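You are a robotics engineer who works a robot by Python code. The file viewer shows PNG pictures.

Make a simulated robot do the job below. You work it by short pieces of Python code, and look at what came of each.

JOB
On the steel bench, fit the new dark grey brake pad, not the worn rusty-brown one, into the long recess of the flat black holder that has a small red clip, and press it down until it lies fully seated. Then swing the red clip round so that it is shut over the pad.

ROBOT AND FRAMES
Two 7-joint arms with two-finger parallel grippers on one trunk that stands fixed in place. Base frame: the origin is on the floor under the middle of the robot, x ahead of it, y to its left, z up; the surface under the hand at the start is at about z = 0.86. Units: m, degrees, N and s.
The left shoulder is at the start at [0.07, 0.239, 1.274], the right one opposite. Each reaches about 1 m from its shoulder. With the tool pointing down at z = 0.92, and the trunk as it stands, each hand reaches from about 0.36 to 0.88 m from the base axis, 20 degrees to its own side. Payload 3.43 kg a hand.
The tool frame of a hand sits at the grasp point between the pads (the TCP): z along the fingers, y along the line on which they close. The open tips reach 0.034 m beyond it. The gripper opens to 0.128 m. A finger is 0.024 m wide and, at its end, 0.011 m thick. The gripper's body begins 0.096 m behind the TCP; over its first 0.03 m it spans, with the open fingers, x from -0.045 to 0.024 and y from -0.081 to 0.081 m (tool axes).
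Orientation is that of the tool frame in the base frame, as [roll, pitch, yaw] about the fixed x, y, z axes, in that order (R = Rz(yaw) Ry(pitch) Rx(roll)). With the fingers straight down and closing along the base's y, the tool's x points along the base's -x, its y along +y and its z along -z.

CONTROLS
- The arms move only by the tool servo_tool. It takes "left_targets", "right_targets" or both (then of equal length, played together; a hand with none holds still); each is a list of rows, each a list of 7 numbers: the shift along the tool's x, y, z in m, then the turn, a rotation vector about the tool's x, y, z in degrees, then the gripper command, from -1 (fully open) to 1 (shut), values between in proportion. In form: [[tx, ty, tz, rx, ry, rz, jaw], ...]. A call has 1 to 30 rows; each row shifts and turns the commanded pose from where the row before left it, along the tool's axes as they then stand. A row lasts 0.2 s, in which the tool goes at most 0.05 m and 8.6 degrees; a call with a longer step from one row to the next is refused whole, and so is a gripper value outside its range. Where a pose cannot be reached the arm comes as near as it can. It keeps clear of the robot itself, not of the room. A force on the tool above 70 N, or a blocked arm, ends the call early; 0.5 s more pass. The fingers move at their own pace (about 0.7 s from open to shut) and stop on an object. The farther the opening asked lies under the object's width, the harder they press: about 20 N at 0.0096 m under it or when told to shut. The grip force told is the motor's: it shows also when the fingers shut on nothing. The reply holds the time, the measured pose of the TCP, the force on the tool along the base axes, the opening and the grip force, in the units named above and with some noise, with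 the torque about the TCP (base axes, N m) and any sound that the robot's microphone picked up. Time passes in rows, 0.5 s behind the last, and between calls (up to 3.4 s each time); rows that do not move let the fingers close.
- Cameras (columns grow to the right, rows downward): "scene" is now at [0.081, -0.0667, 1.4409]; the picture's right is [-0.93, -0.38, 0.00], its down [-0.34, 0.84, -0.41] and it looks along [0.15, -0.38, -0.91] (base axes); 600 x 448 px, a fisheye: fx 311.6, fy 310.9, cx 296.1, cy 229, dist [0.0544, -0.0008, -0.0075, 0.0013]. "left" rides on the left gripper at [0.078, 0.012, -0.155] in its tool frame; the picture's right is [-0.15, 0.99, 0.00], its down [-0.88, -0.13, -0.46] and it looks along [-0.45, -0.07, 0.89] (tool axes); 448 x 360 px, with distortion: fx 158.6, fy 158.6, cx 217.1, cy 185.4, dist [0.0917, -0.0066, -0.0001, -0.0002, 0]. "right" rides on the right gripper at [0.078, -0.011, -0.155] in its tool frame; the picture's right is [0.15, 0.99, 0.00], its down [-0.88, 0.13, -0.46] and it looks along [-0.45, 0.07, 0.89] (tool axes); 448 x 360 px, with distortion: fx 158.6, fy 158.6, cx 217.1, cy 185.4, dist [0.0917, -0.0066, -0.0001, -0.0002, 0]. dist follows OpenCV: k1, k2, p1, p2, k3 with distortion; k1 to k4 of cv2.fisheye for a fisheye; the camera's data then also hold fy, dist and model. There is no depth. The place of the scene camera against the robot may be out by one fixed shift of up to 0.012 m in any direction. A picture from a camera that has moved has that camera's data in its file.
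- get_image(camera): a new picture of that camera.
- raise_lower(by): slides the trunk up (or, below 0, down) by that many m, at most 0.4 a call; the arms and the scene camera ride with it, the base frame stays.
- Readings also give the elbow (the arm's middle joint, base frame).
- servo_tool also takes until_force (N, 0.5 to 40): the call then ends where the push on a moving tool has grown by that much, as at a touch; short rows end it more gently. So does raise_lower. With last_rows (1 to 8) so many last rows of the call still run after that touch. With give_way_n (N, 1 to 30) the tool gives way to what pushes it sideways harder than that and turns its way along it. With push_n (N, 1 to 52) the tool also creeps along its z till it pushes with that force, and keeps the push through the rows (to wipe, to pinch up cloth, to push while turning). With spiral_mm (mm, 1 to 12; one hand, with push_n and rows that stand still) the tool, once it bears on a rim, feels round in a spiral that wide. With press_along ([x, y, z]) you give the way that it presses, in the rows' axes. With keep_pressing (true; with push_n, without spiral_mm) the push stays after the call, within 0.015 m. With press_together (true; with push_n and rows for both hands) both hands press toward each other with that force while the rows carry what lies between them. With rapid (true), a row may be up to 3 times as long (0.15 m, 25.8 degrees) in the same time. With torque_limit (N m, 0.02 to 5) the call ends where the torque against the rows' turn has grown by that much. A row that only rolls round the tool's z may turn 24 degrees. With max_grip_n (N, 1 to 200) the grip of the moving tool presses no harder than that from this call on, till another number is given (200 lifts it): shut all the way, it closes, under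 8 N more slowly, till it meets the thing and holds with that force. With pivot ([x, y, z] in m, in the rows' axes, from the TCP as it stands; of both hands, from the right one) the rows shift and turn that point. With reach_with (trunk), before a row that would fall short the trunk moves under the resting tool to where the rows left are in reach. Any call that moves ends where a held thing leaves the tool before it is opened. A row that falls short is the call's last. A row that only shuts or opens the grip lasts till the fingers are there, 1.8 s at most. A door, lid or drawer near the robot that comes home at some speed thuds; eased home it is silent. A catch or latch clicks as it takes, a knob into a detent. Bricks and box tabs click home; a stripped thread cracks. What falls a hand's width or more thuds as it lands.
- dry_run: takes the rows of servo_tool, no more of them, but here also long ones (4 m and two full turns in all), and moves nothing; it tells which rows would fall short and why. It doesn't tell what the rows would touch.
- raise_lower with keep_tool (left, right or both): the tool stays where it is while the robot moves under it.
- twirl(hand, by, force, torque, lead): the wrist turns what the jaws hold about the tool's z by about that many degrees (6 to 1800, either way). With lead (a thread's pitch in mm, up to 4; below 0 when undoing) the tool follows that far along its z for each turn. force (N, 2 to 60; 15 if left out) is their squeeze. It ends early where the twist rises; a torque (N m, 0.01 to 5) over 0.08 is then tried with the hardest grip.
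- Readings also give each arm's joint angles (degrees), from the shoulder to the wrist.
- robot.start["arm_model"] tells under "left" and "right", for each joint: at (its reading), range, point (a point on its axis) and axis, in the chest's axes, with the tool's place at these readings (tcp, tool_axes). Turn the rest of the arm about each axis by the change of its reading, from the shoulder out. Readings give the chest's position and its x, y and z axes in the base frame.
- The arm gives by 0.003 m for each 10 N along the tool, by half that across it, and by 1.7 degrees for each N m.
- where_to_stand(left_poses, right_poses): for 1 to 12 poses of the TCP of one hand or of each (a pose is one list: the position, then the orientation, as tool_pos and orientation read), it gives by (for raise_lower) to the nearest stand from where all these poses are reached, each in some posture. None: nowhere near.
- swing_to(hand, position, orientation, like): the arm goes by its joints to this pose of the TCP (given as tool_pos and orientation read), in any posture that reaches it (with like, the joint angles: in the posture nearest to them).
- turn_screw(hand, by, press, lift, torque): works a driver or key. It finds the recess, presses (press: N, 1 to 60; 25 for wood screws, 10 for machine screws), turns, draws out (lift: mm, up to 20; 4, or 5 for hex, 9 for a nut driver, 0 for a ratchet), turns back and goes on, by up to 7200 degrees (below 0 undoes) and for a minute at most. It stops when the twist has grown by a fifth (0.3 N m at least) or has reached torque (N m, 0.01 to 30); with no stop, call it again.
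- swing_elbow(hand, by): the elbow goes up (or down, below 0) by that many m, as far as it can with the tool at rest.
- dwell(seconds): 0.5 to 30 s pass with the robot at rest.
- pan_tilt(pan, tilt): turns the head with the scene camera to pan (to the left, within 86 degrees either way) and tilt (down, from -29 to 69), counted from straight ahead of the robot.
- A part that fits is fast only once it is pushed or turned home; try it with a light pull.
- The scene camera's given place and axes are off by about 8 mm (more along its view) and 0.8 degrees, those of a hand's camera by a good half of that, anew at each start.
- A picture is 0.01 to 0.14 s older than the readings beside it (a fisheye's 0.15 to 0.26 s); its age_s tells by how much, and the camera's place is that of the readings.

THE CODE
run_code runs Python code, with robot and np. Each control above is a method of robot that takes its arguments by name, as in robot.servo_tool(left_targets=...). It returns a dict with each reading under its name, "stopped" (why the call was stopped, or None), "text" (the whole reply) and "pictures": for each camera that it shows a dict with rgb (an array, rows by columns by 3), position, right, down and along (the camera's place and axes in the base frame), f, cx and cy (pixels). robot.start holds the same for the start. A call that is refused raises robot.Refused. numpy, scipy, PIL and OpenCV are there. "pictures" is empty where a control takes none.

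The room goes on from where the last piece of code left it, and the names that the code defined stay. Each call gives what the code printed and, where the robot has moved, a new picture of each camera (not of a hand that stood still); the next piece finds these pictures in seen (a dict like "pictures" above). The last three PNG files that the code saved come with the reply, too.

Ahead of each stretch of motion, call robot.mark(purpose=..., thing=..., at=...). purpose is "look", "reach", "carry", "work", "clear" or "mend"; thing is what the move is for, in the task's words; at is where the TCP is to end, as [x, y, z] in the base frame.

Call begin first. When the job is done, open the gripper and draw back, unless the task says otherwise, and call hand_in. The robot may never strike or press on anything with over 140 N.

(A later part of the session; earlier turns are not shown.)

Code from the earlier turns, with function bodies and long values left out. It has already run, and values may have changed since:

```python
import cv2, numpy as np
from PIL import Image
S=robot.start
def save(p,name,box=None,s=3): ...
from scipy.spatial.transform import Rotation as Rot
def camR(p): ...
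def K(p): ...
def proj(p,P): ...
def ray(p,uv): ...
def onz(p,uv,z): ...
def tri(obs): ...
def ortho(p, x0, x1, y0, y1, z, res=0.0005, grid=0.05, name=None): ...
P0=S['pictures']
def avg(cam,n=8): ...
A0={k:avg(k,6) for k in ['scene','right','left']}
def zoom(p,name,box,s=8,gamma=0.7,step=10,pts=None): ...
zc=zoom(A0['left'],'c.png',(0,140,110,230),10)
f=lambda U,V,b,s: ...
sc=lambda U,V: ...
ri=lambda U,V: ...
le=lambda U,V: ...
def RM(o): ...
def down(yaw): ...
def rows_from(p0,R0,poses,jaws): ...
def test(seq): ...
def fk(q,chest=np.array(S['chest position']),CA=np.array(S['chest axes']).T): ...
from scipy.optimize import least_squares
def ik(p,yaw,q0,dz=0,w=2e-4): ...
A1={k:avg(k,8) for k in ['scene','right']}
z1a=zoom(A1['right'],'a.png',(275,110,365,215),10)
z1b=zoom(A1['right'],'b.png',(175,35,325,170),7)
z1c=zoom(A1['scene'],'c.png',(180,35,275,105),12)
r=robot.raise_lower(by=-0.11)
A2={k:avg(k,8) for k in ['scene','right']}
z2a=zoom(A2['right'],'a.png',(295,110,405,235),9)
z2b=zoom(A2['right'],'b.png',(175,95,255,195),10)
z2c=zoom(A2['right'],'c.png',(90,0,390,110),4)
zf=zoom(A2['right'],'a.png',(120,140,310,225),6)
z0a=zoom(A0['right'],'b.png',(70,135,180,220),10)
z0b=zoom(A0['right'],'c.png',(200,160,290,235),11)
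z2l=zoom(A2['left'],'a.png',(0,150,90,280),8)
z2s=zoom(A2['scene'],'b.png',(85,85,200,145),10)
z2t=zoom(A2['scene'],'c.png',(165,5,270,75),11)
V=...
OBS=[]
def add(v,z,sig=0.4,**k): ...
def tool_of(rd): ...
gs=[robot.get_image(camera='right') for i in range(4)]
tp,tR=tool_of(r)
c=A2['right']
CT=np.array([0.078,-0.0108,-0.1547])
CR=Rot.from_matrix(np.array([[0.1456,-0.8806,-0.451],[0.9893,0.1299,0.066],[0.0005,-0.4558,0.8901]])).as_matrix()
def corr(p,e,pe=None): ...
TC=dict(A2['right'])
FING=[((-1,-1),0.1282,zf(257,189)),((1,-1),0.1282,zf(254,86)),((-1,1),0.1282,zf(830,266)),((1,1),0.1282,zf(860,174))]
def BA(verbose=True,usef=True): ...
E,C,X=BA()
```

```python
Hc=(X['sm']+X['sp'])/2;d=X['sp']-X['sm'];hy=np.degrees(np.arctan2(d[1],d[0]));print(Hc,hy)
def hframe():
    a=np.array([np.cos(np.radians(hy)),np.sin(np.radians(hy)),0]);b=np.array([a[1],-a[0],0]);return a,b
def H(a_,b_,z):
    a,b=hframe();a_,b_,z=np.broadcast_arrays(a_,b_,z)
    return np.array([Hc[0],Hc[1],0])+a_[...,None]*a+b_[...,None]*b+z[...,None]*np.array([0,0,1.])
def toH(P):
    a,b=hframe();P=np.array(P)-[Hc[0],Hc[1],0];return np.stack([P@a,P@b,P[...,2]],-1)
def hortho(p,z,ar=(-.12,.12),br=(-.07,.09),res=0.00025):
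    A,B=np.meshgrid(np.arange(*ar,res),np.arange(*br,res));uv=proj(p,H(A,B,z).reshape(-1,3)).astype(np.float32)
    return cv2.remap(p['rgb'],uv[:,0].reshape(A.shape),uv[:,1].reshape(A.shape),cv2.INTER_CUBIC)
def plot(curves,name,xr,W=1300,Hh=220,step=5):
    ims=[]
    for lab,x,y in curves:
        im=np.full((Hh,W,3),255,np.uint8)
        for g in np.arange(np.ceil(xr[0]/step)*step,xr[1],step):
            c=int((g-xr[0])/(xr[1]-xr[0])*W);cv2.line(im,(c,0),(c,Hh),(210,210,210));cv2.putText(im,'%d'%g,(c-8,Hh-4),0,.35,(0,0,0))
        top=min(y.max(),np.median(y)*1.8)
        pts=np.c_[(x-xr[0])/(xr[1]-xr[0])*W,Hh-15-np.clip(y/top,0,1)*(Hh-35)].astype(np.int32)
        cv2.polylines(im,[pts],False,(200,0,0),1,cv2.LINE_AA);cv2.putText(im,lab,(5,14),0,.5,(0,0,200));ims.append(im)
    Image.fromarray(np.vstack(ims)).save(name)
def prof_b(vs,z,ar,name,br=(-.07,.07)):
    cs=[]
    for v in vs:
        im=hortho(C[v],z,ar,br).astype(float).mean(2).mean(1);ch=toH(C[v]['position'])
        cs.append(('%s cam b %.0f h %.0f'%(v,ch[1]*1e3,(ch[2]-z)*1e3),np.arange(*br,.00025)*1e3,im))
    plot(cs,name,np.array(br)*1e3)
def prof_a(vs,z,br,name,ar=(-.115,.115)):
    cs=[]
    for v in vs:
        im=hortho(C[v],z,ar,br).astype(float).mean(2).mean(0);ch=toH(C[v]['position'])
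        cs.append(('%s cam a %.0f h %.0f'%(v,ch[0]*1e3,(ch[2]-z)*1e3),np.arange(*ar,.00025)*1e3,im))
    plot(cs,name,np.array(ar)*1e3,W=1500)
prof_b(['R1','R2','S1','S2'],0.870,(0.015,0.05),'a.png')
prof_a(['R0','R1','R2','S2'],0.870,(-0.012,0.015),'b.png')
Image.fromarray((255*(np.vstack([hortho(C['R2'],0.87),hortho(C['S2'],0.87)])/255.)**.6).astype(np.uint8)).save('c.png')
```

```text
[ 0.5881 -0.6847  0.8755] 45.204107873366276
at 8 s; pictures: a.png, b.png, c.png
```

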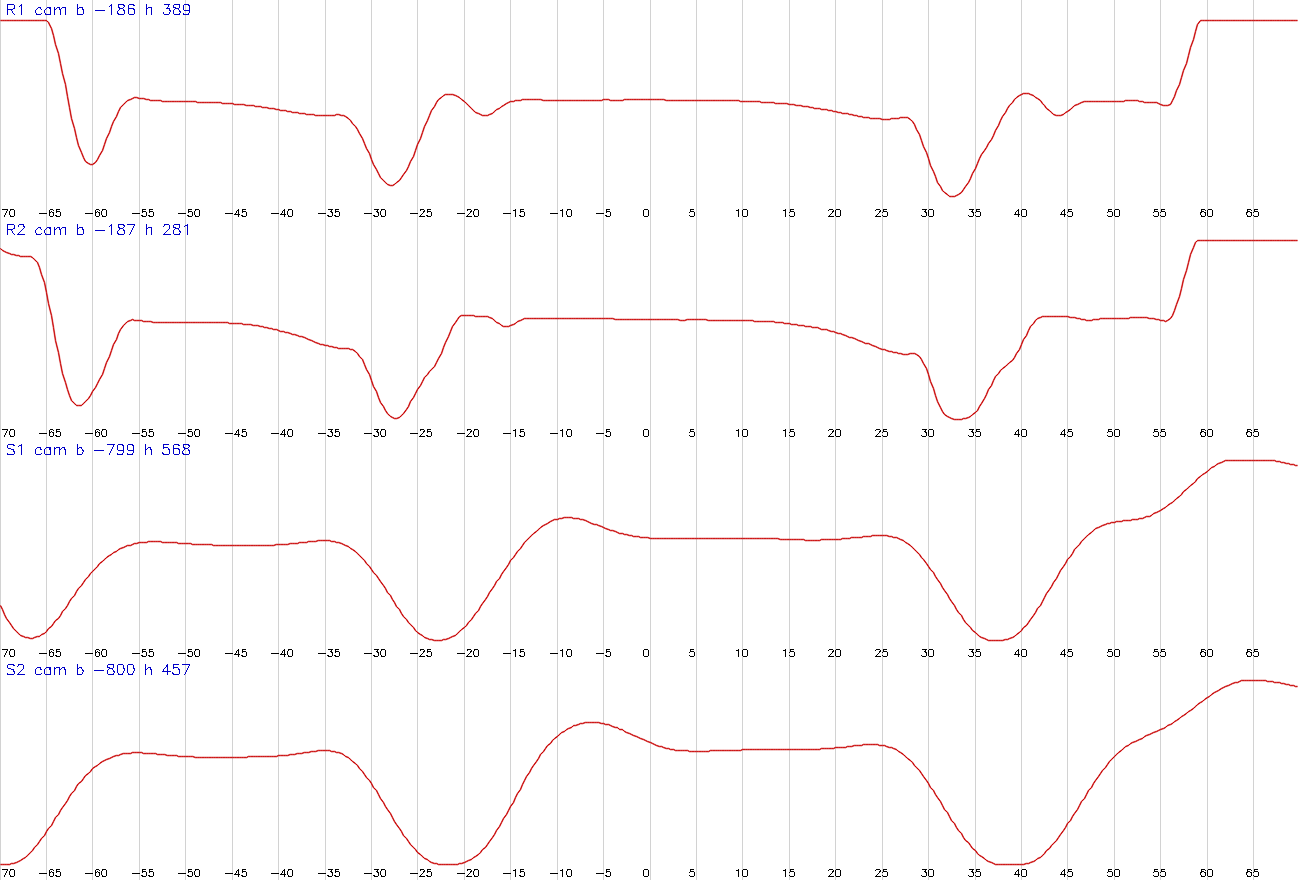

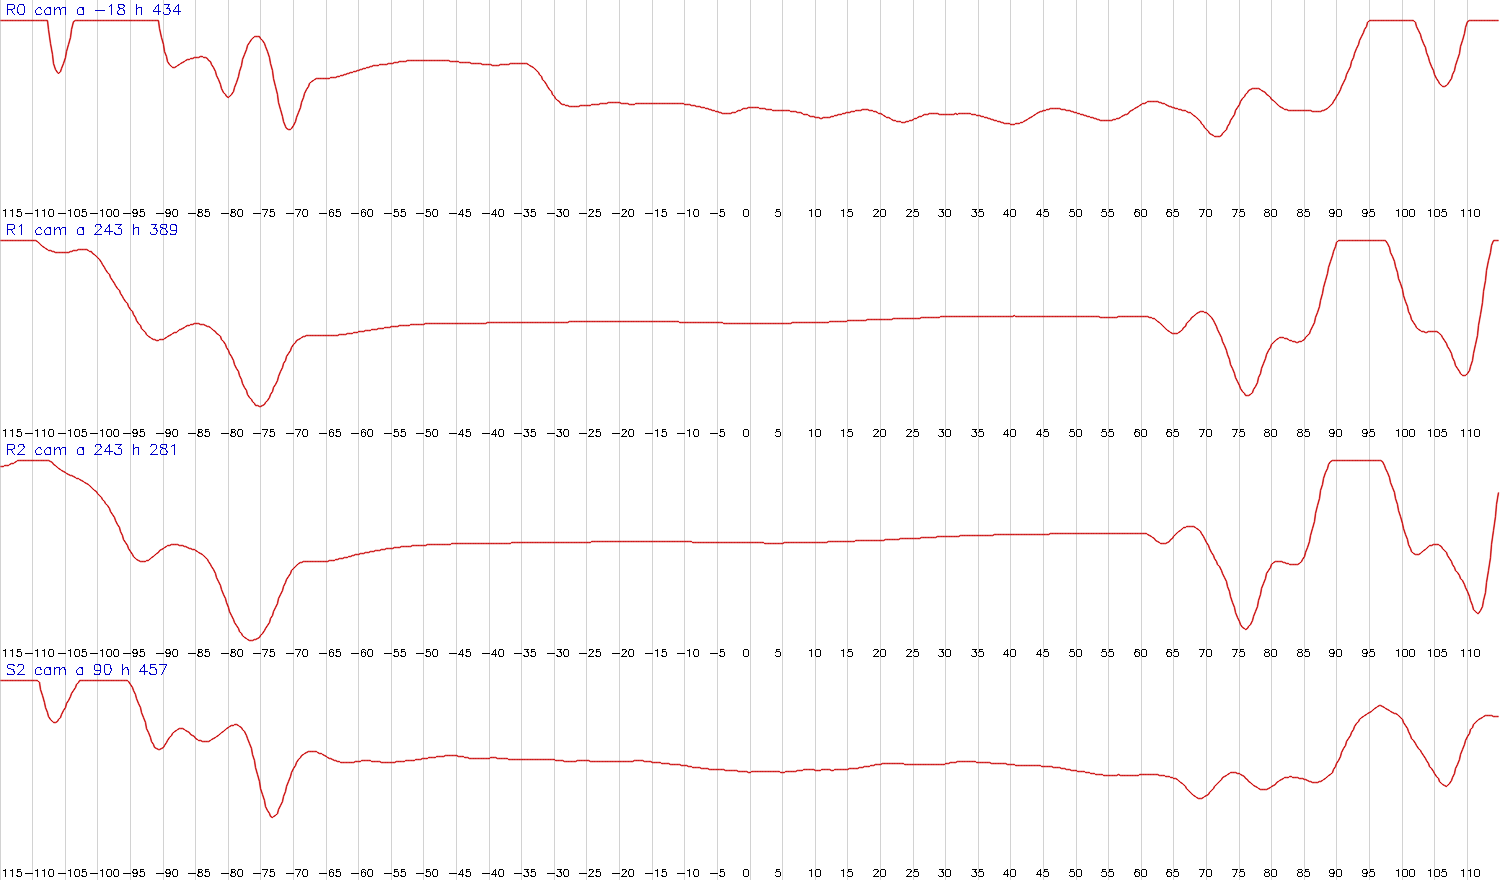

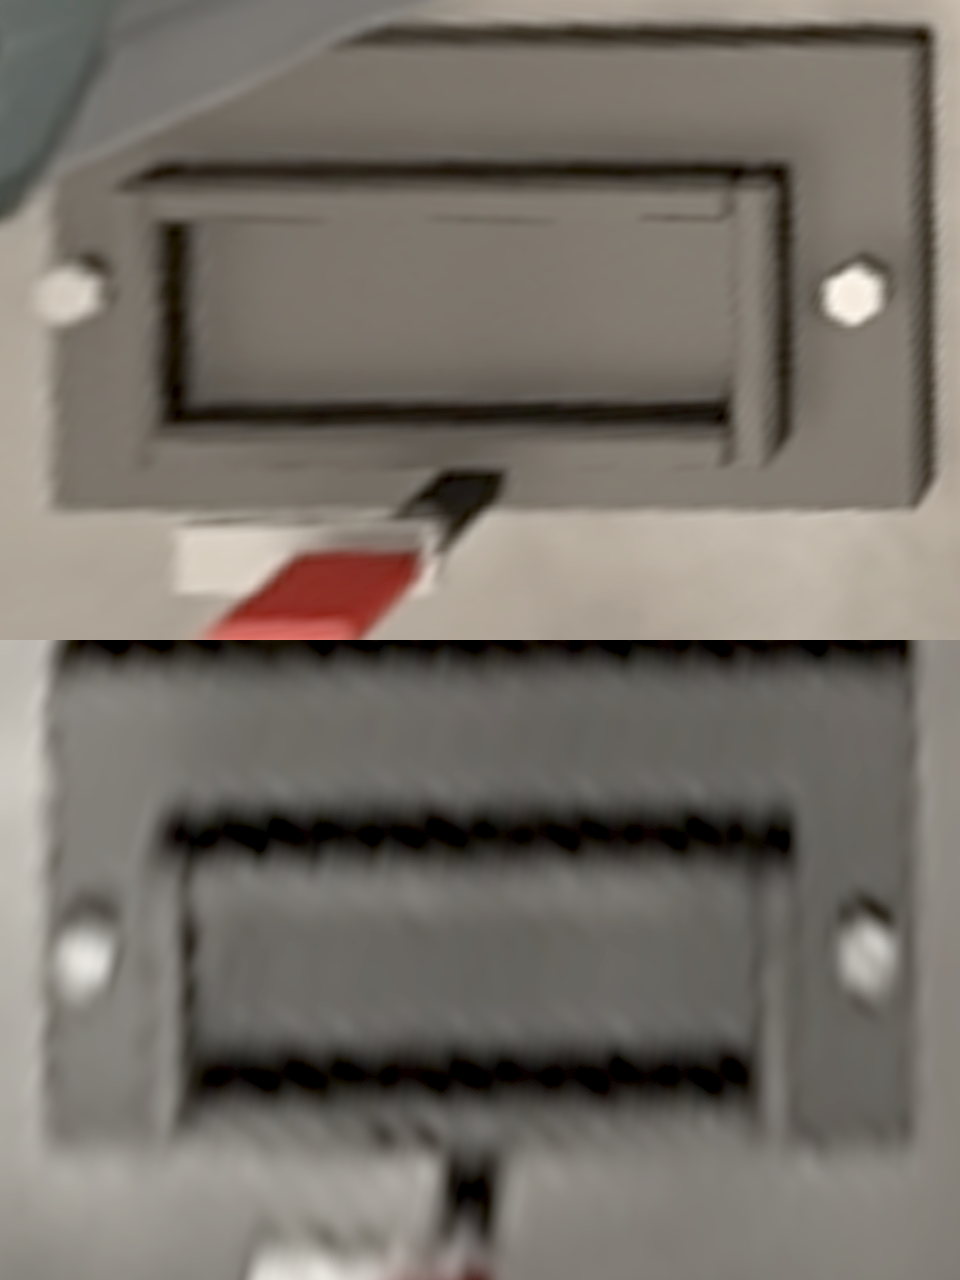

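```python
last=r
def jaw(w): return float(np.clip(1-2*w/0.128,-1,1))
def brief(r):
    print({k:r[k] for k in r if k.startswith('right_') or k in('stopped','time_s')})
    for l in r['text'].split('\n'):
        if not l.startswith(('left_','right_','chest','head','trunk','time')): print(l)
def ease(t): return t*t*(3-2*t)
def line_rows(p,yaw,n,j0,j1=None,start=None,ez=ease):
    p0,R0=start or tool_of(last);j1=j0 if j1 is None else j1
    rv=(R0.inv()*(down(yaw) if np.isscalar(yaw) else yaw)).as_rotvec();ts=[ez((i+1)/n) for i in range(n)]
    return rows_from(p0,R0,[(p0+(np.array(p)-p0)*t,R0*Rot.from_rotvec(rv*t)) for t in ts],[j0+(j1-j0)*t for t in ts])
def go(rows,**k):
    global last
    last=robot.servo_tool(right_targets=rows,**k);brief(last);return last
G=np.array([0.563,-0.4005,0.903])
rows=line_rows(G,18.5,8,-1,jaw(0.058))
print(robot.dry_run(right_targets=rows)['text'])
robot.mark(purpose="reach",thing="new dark grey brake pad",at=G.tolist())
go(rows)
A3={k:avg(k,6) for k in ['scene','right','left']};r3=last
z3a=zoom(A3['right'],'a.png',(160,90,270,215),8)
z3l=zoom(A3['left'],'b.png',(0,150,90,240),11)
z3s=zoom(A3['scene'],'c.png',(115,70,200,135),12)
```

```text
every row is in reach
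{'stopped': None, 'time_s': 10.0, 'right_tool_pos': [0.564, -0.3993, 0.9013], 'right_orientation': [-179.9, 0.3, 18.3], 'right_contact_force': [0.1, 0.6, -0.9], 'right_wrist_torque': [0.01, -0.02, 0.03], 'right_width': 0.0582, 'right_grasp_force': 0.0, 'right_joint angles': [78.3, 62.4, -77.7, 106.4, -94.6, 93.4, 25.0], 'right_elbow': [0.2927, -0.6028, 1.1198]}
right joints allow a turn about the tool's z of: [140.0, -190.0]
at 10 s; pictures: scene, right, a.png, b.png, c.png
```

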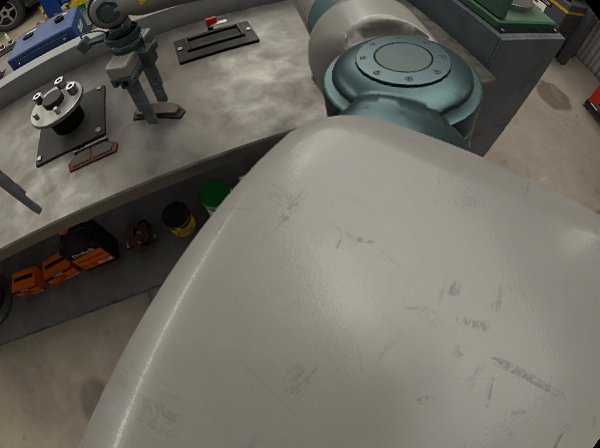

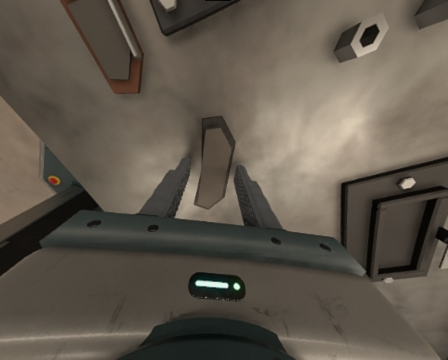

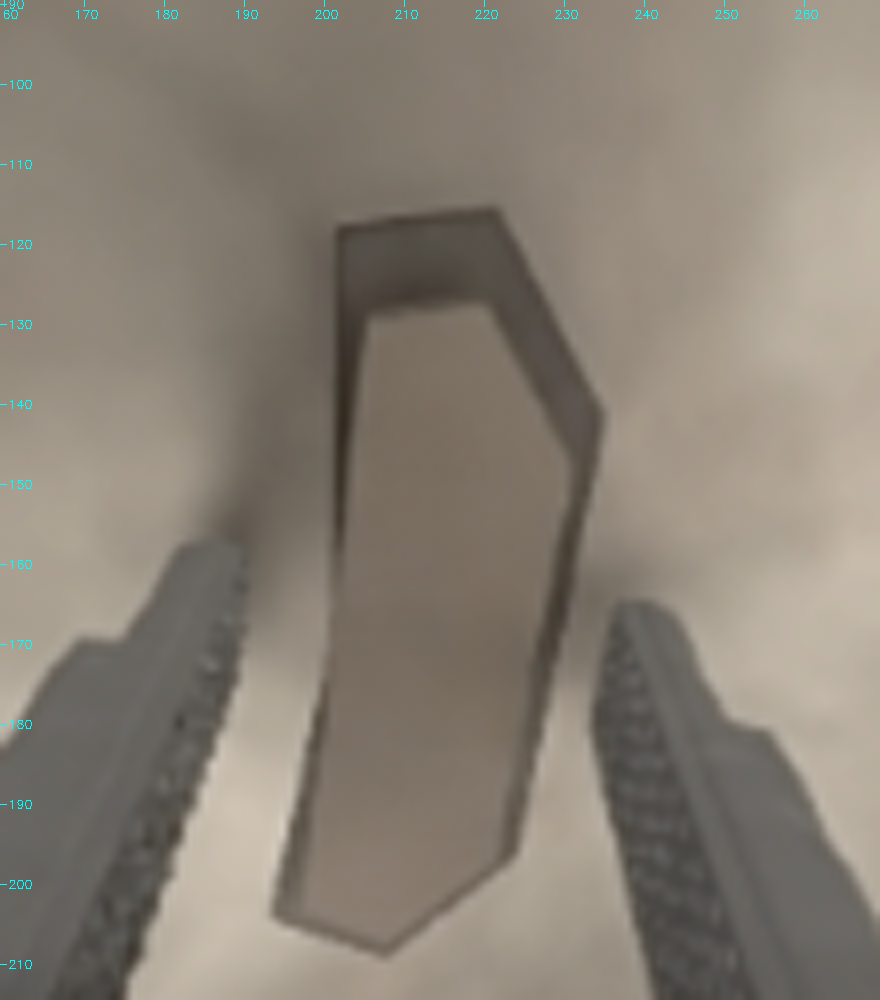

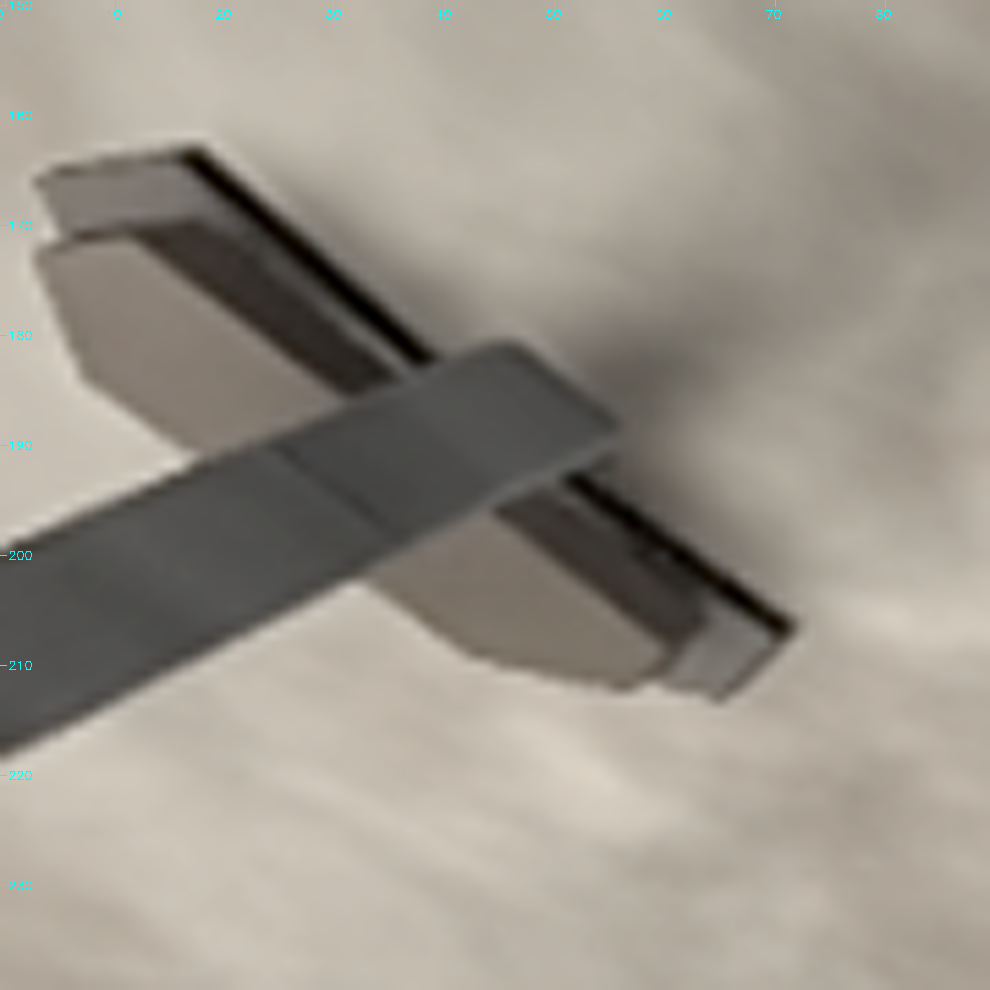

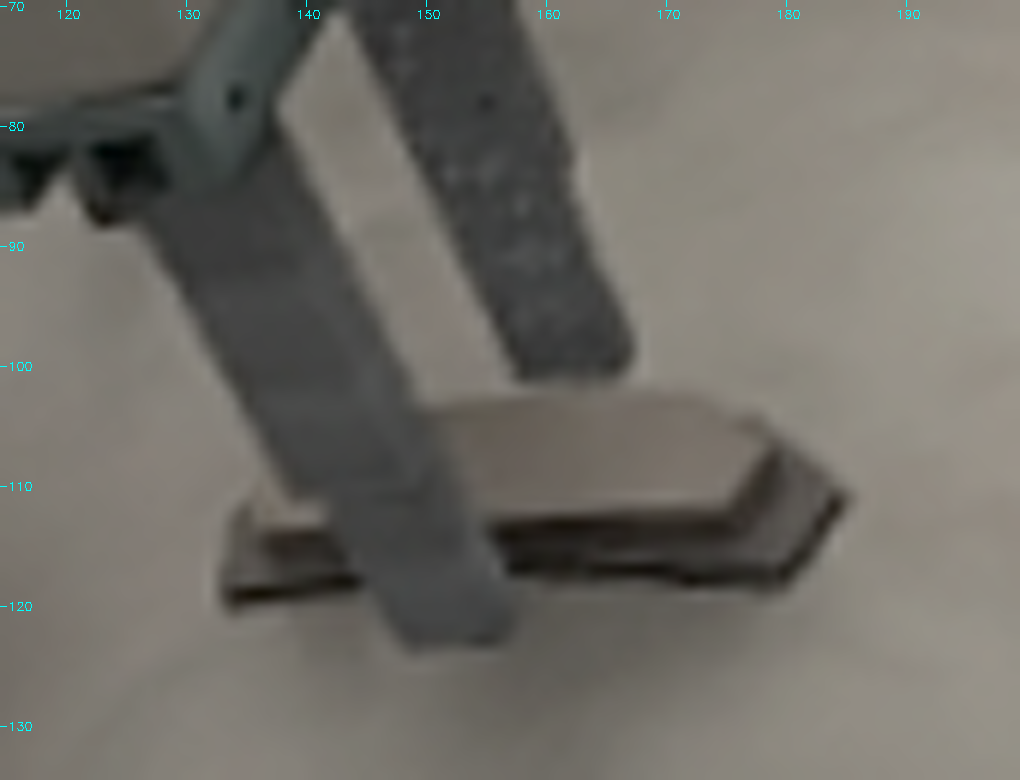

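```python
V['R3']=(A3['right'],'right')
add('R3',z3a,.5,pF=(335,226),pE=(499,206),pD=(606,411),pC=(518,856),pB=(386,959),pA=(270,917),fF=(368,317),fE=(485,303),fD=(572,462))
E,C,X=BA()
def fingerpts(rd,w=None,t=0.011):
    p,R=tool_of(rd);w=w or rd['right_width']
    return np.array([p+R.apply([sx*.0115,sy*(w/2+o),.034]) for sx in(-1,1) for sy in(-1,1) for o in(0,t)])
def withimg(c,p): q=dict(c);q['rgb']=p['rgb'];return q
zoom(withimg(C['L2'],A3['left']),'b.png',(0,150,90,240),11,pts=np.vstack([fingerpts(r3),[X[k] for k in X if k[0] in 'pf']]))
zoom(withimg(C['S2'],A3['scene']),'c.png',(115,70,200,135),12,pts=np.vstack([fingerpts(r3),[X[k] for k in X if k[0] in 'pf']]))
z3b=zoom(A3['right'],'a.png',(330,150,448,300),7)
tp,tR=tool_of(r3)
for k in X:
    if k[0] in 'pf': print(k,tR.inv().apply(X[k]-tp)*1e3)
```

```text
cost 13.49646899182177 119 fg [0.0114 0.0341]
right [ 2.1315  2.945  -3.2452] [-0.3516  0.8566 -0.0086] +- [0.6439 0.6937 1.1136] [0.135  0.1251 0.184 ]
left [-0.5461 -1.2294 -1.5038] [-0.0793 -0.25    0.1178] +- [2.4008 2.5475 2.612 ] [0.2664 0.2448 0.2528]
scene [-5.9097  6.928  -0.5337] [ 0.0033 -0.6699 -0.139 ] +- [4.9695 3.935  3.8524] [0.2676 0.3341 0.2716]
fA [ 0.5112 -0.4012  0.8747] [1.  1.3 2. ]
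fB [ 0.5119 -0.4182  0.8742] [1.  1.4 1.9]
fC [ 0.5348 -0.4276  0.8742] [1.1 1.5 2.1]
fD [ 0.6011 -0.4054  0.8742] [0.6 0.7 2. ]
fE [ 0.6147 -0.3837  0.8749] [0.6 0.7 2.2]
fF [ 0.6055 -0.3701  0.8739] [0.6 0.7 1.9]
hs [ 0.6777 -0.3049  0.8748] [0.8 0.9 2. ]
n1 [ 0.728  -0.4595  0.8793] [0.9 1.  2. ]
n2 [ 0.7706 -0.5018  0.879 ] [1.2 1.3 2.1]
pA [ 0.5    -0.3993  0.8628] [0.8 0.6 1.7]
pB [ 0.5013 -0.4224  0.8632] [0.7 0.7 1.7]
pC [ 0.5325 -0.4336  0.8635] [0.9 0.8 2.2]
pD [ 0.608  -0.4088  0.861 ] [0.9 1.2 6.5]
pE [ 0.6254 -0.381   0.863 ] [0.6 0.7 2.2]
pF [ 0.6127 -0.3614  0.8635] [0.6 0.7 1.9]
sm [ 0.52   -0.7531  0.8758] [1.3 1.4 1.8]
sp [ 0.6558 -0.6165  0.8758] [0.9 1.2 1.8]
fing [-0.2732 -0.0328  0.0195 -0.0074  0.126   0.0884 -0.044  -0.0814]
fA [-50.6092 -14.7744  26.8715]
fB [-55.2435   1.611   27.3932]
fC [-36.5102  17.7609  27.2799]
fD [33.4268 17.4303 26.9121]
fE [53.2094  1.1242 26.1253]
fF [ 48.7165 -14.6962  27.2031]
pA [-60.5825 -20.0872  38.8525]
pB [-66.5994   2.3082  38.3993]
pC [-40.4593  22.7741  37.9248]
pD [38.9875 22.8929 40.0767]
pE [64.2274  1.9278 37.9771]
pF [ 58.3631 -20.627   37.4961]
at 10 s; pictures: b.png, c.png, a.png
```

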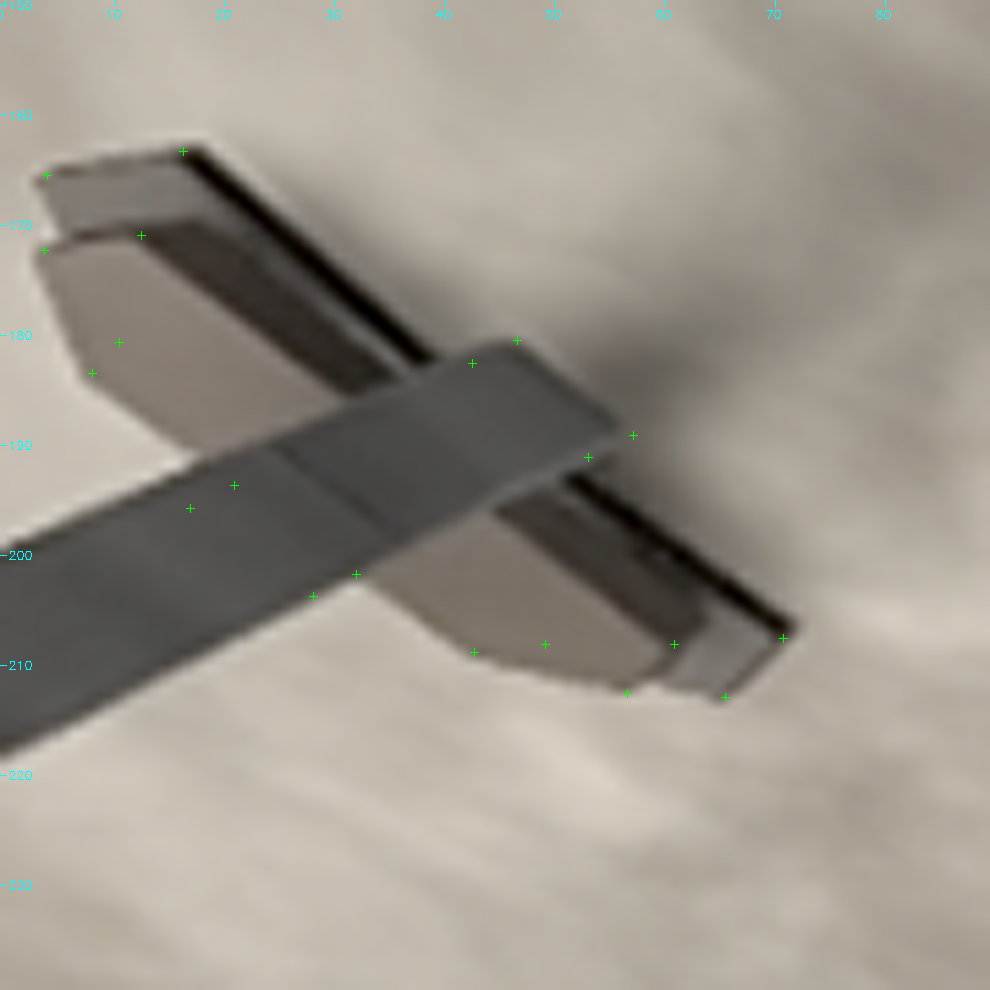

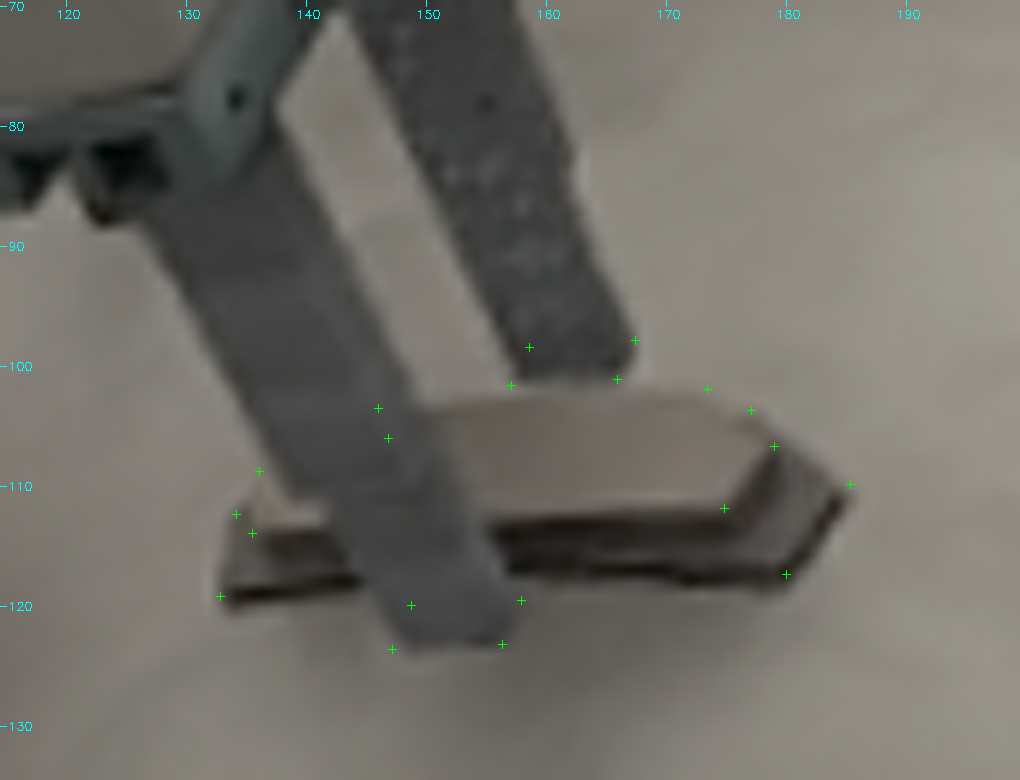

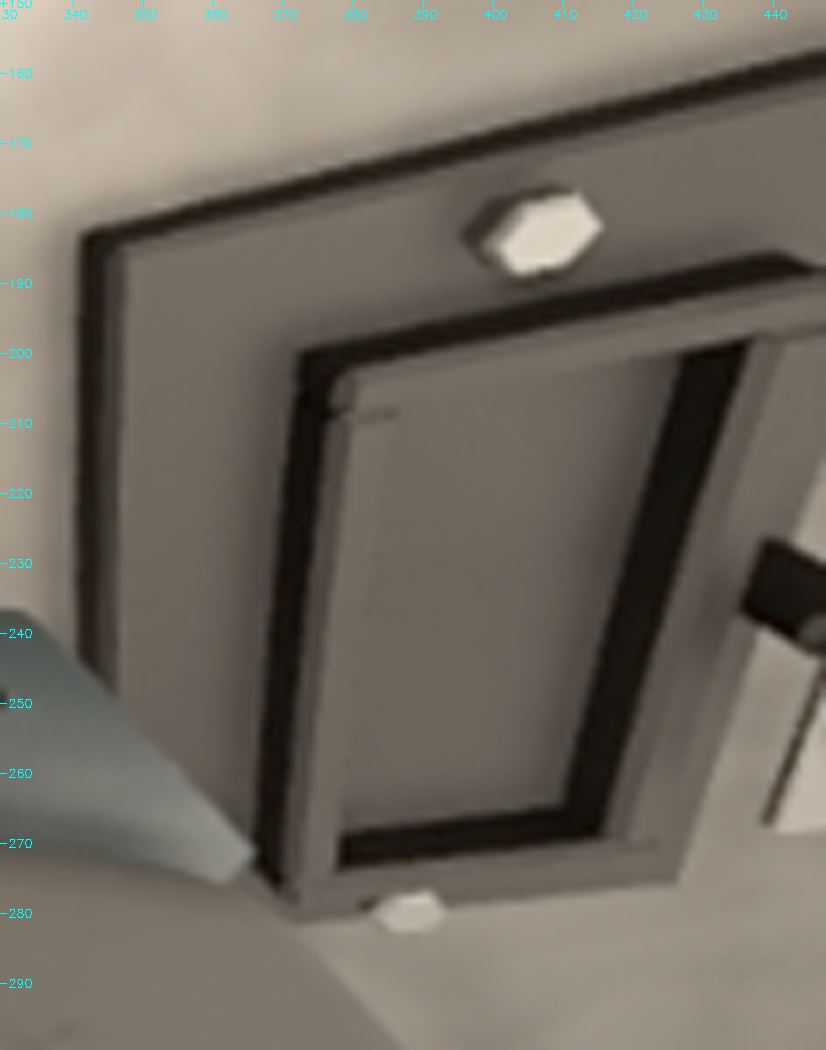

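```python
add('R3',z3b,.4,sp=(548,233),sm=(411,911))
E,C,X=BA(False)
robot.mark(purpose="reach",thing="new dark grey brake pad",at=[0.563,-0.4007,0.9013])
go([[-0.001,0.0013,0,0,0,0,jaw(0.045)],[0,0,0,0,0,0,1]])
r4=last;A4={'right':avg('right',4)}
zoom(A4['right'],'a.png',(160,90,270,215),8)
Hc=(X['sm']+X['sp'])/2;d=X['sp']-X['sm'];hy=np.degrees(np.arctan2(d[1],d[0]));print(Hc,hy)
prof_b(['R1','R2','R3','S2'],0.870,(0.015,0.05),'b.png')
```

```text
{'stopped': None, 'time_s': 11.0, 'right_tool_pos': [0.5642, -0.402, 0.9013], 'right_orientation': [-179.8, 0.2, 18.2], 'right_contact_force': [0.4, -0.2, -0.5], 'right_wrist_torque': [0.1, -0.18, 0.02], 'right_width': 0.033, 'right_grasp_force': 19.9, 'right_joint angles': [78.2, 62.7, -77.6, 106.4, -94.6, 93.4, 24.8], 'right_elbow': [0.2914, -0.6061, 1.1238]}
right joints allow a turn about the tool's z of: [140.0, -190.0]
[ 0.5879 -0.6851  0.8752] 45.11085823432228
at 11 s; pictures: scene, right, a.png, b.png
```

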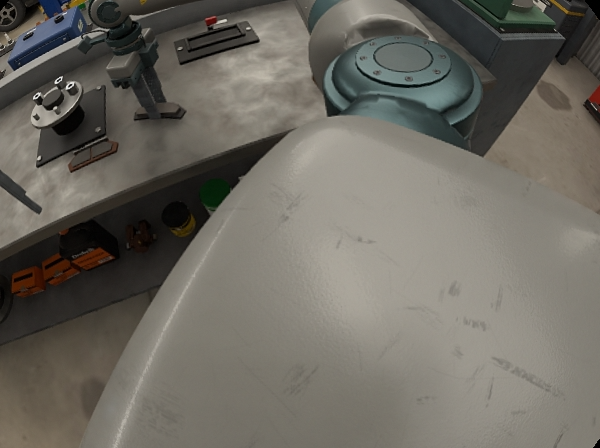

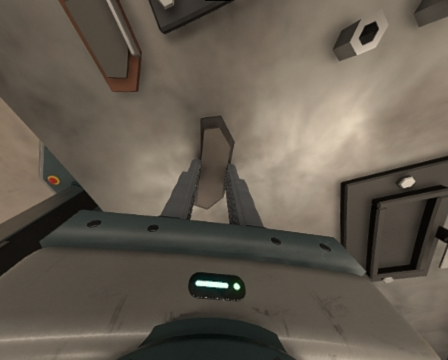

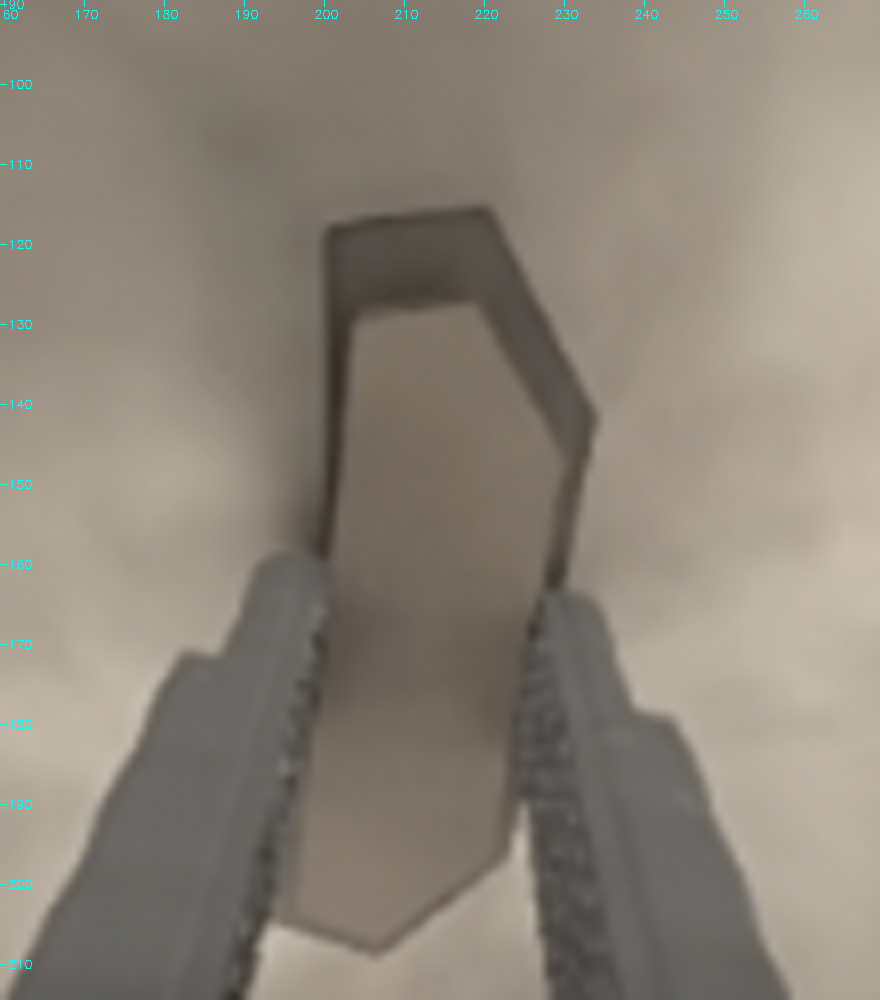

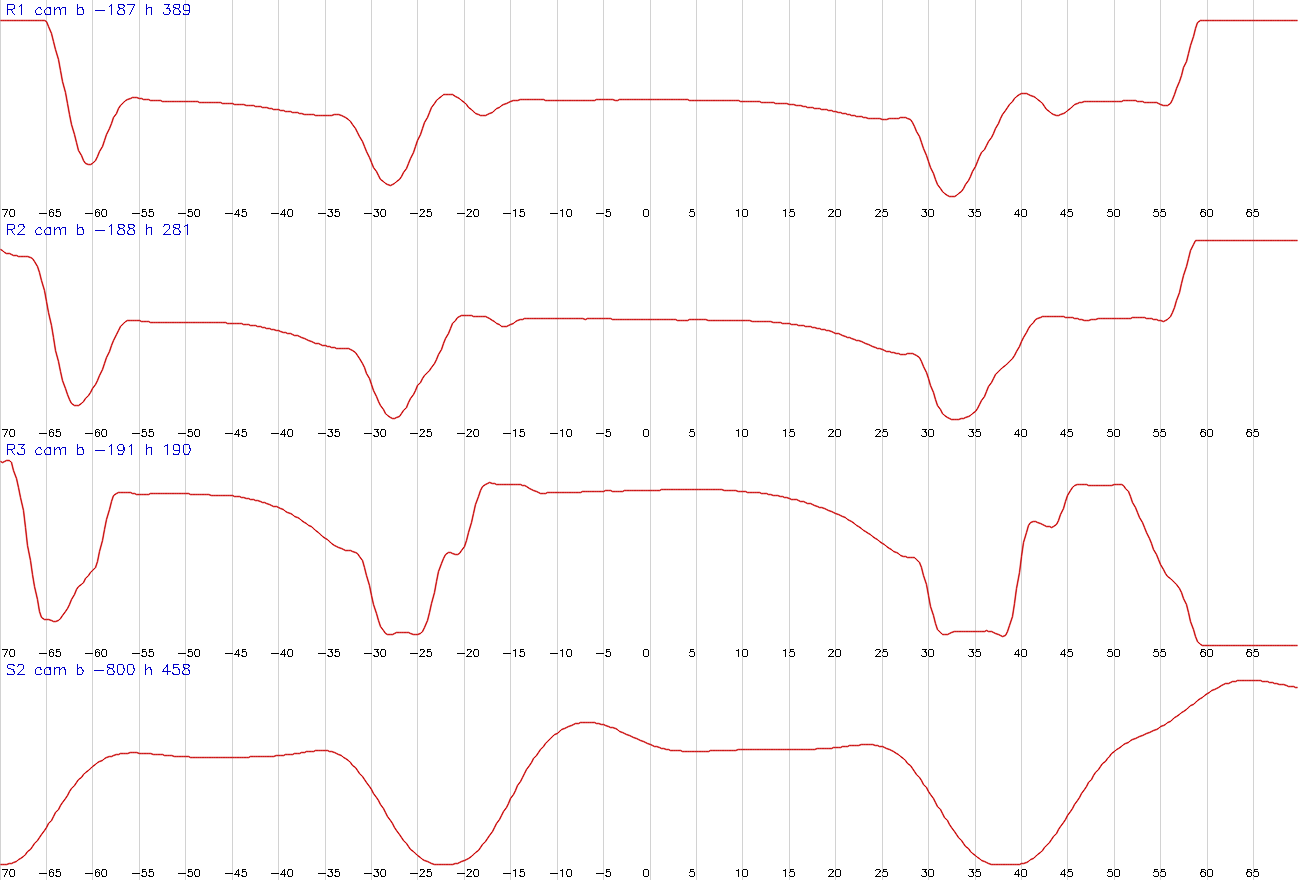

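```python
def bez_rows(ctrl,yaw,n,j0,j1=None,start=None,t0=0.15,t1=0.9):
    p0,R0=start or tool_of(last);j1=j0 if j1 is None else j1
    cp=np.array([p0,*ctrl],float);rv=(R0.inv()*down(yaw)).as_rotvec();ps=[];js=[]
    for i in range(n):
        u=(i+1)/n;t=0.5*u+0.5*ease(u);c=cp.copy()
        while len(c)>1: c=c[:-1]*(1-t)+c[1:]*t
        s=ease(np.clip((u-t0)/(t1-t0),0,1));ps.append((c[0],R0*Rot.from_rotvec(rv*s)));js.append(j0+(j1-j0)*s)
    return rows_from(p0,R0,ps,js),np.array([p for p,_ in ps])
T=H(0.,0.005,0.95);p0=np.array([0.5637,-0.4013,0.9013])
rows,path=bez_rows([p0+[0,0,0.10],T+[0,0,0.04],T],45.1,16,1,start=(p0,RM([-179.85,0.25,18.25])))
print(path);print(robot.dry_run(right_targets=rows)['text'])
robot.mark(purpose="carry",thing="new dark grey brake pad",at=T.tolist())
go(rows);r5=last
A5={k:avg(k,6) for k in ['scene','right']}
z5=zoom(A5['right'],'a.png',(145,70,295,225),7)
zoom(A5['scene'],'b.png',(165,0,270,75),10)
```

```text
[[ 0.5638 -0.4024  0.9119]
 [ 0.5643 -0.407   0.9242]
 [ 0.5652 -0.4166  0.937 ]
 [ 0.5667 -0.4321  0.9492]
 [ 0.5688 -0.4536  0.9599]
 [ 0.5714 -0.4806  0.9685]
 [ 0.5744 -0.5117  0.9747]
 [ 0.5776 -0.545   0.9782]
 [ 0.5808 -0.5783  0.9791]
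 [ 0.5838 -0.6094  0.9778]
 [ 0.5864 -0.6364  0.9746]
 [ 0.5885 -0.6579  0.9701]
 [ 0.59   -0.6734  0.9649]
 [ 0.5909 -0.6829  0.9594]
 [ 0.5914 -0.6875  0.9543]
 [ 0.5915 -0.6887  0.95  ]]
every row is in reach
{'stopped': None, 'time_s': 14.6, 'right_tool_pos': [0.5913, -0.6907, 0.9512], 'right_orientation': [179.9, 0.0, 44.8], 'right_contact_force': [0.4, -0.4, -3.1], 'right_wrist_torque': [-0.02, 0.01, 0.0], 'right_width': 0.033, 'right_grasp_force': 19.8, 'right_joint angles': [85.0, 68.6, -76.1, 64.4, -95.9, 97.4, -49.7], 'right_elbow': [0.2573, -0.6286, 1.1529]}
right joints allow a turn about the tool's z of: [220.0, -120.0]
at 15 s; pictures: scene, right, a.png, b.png
```

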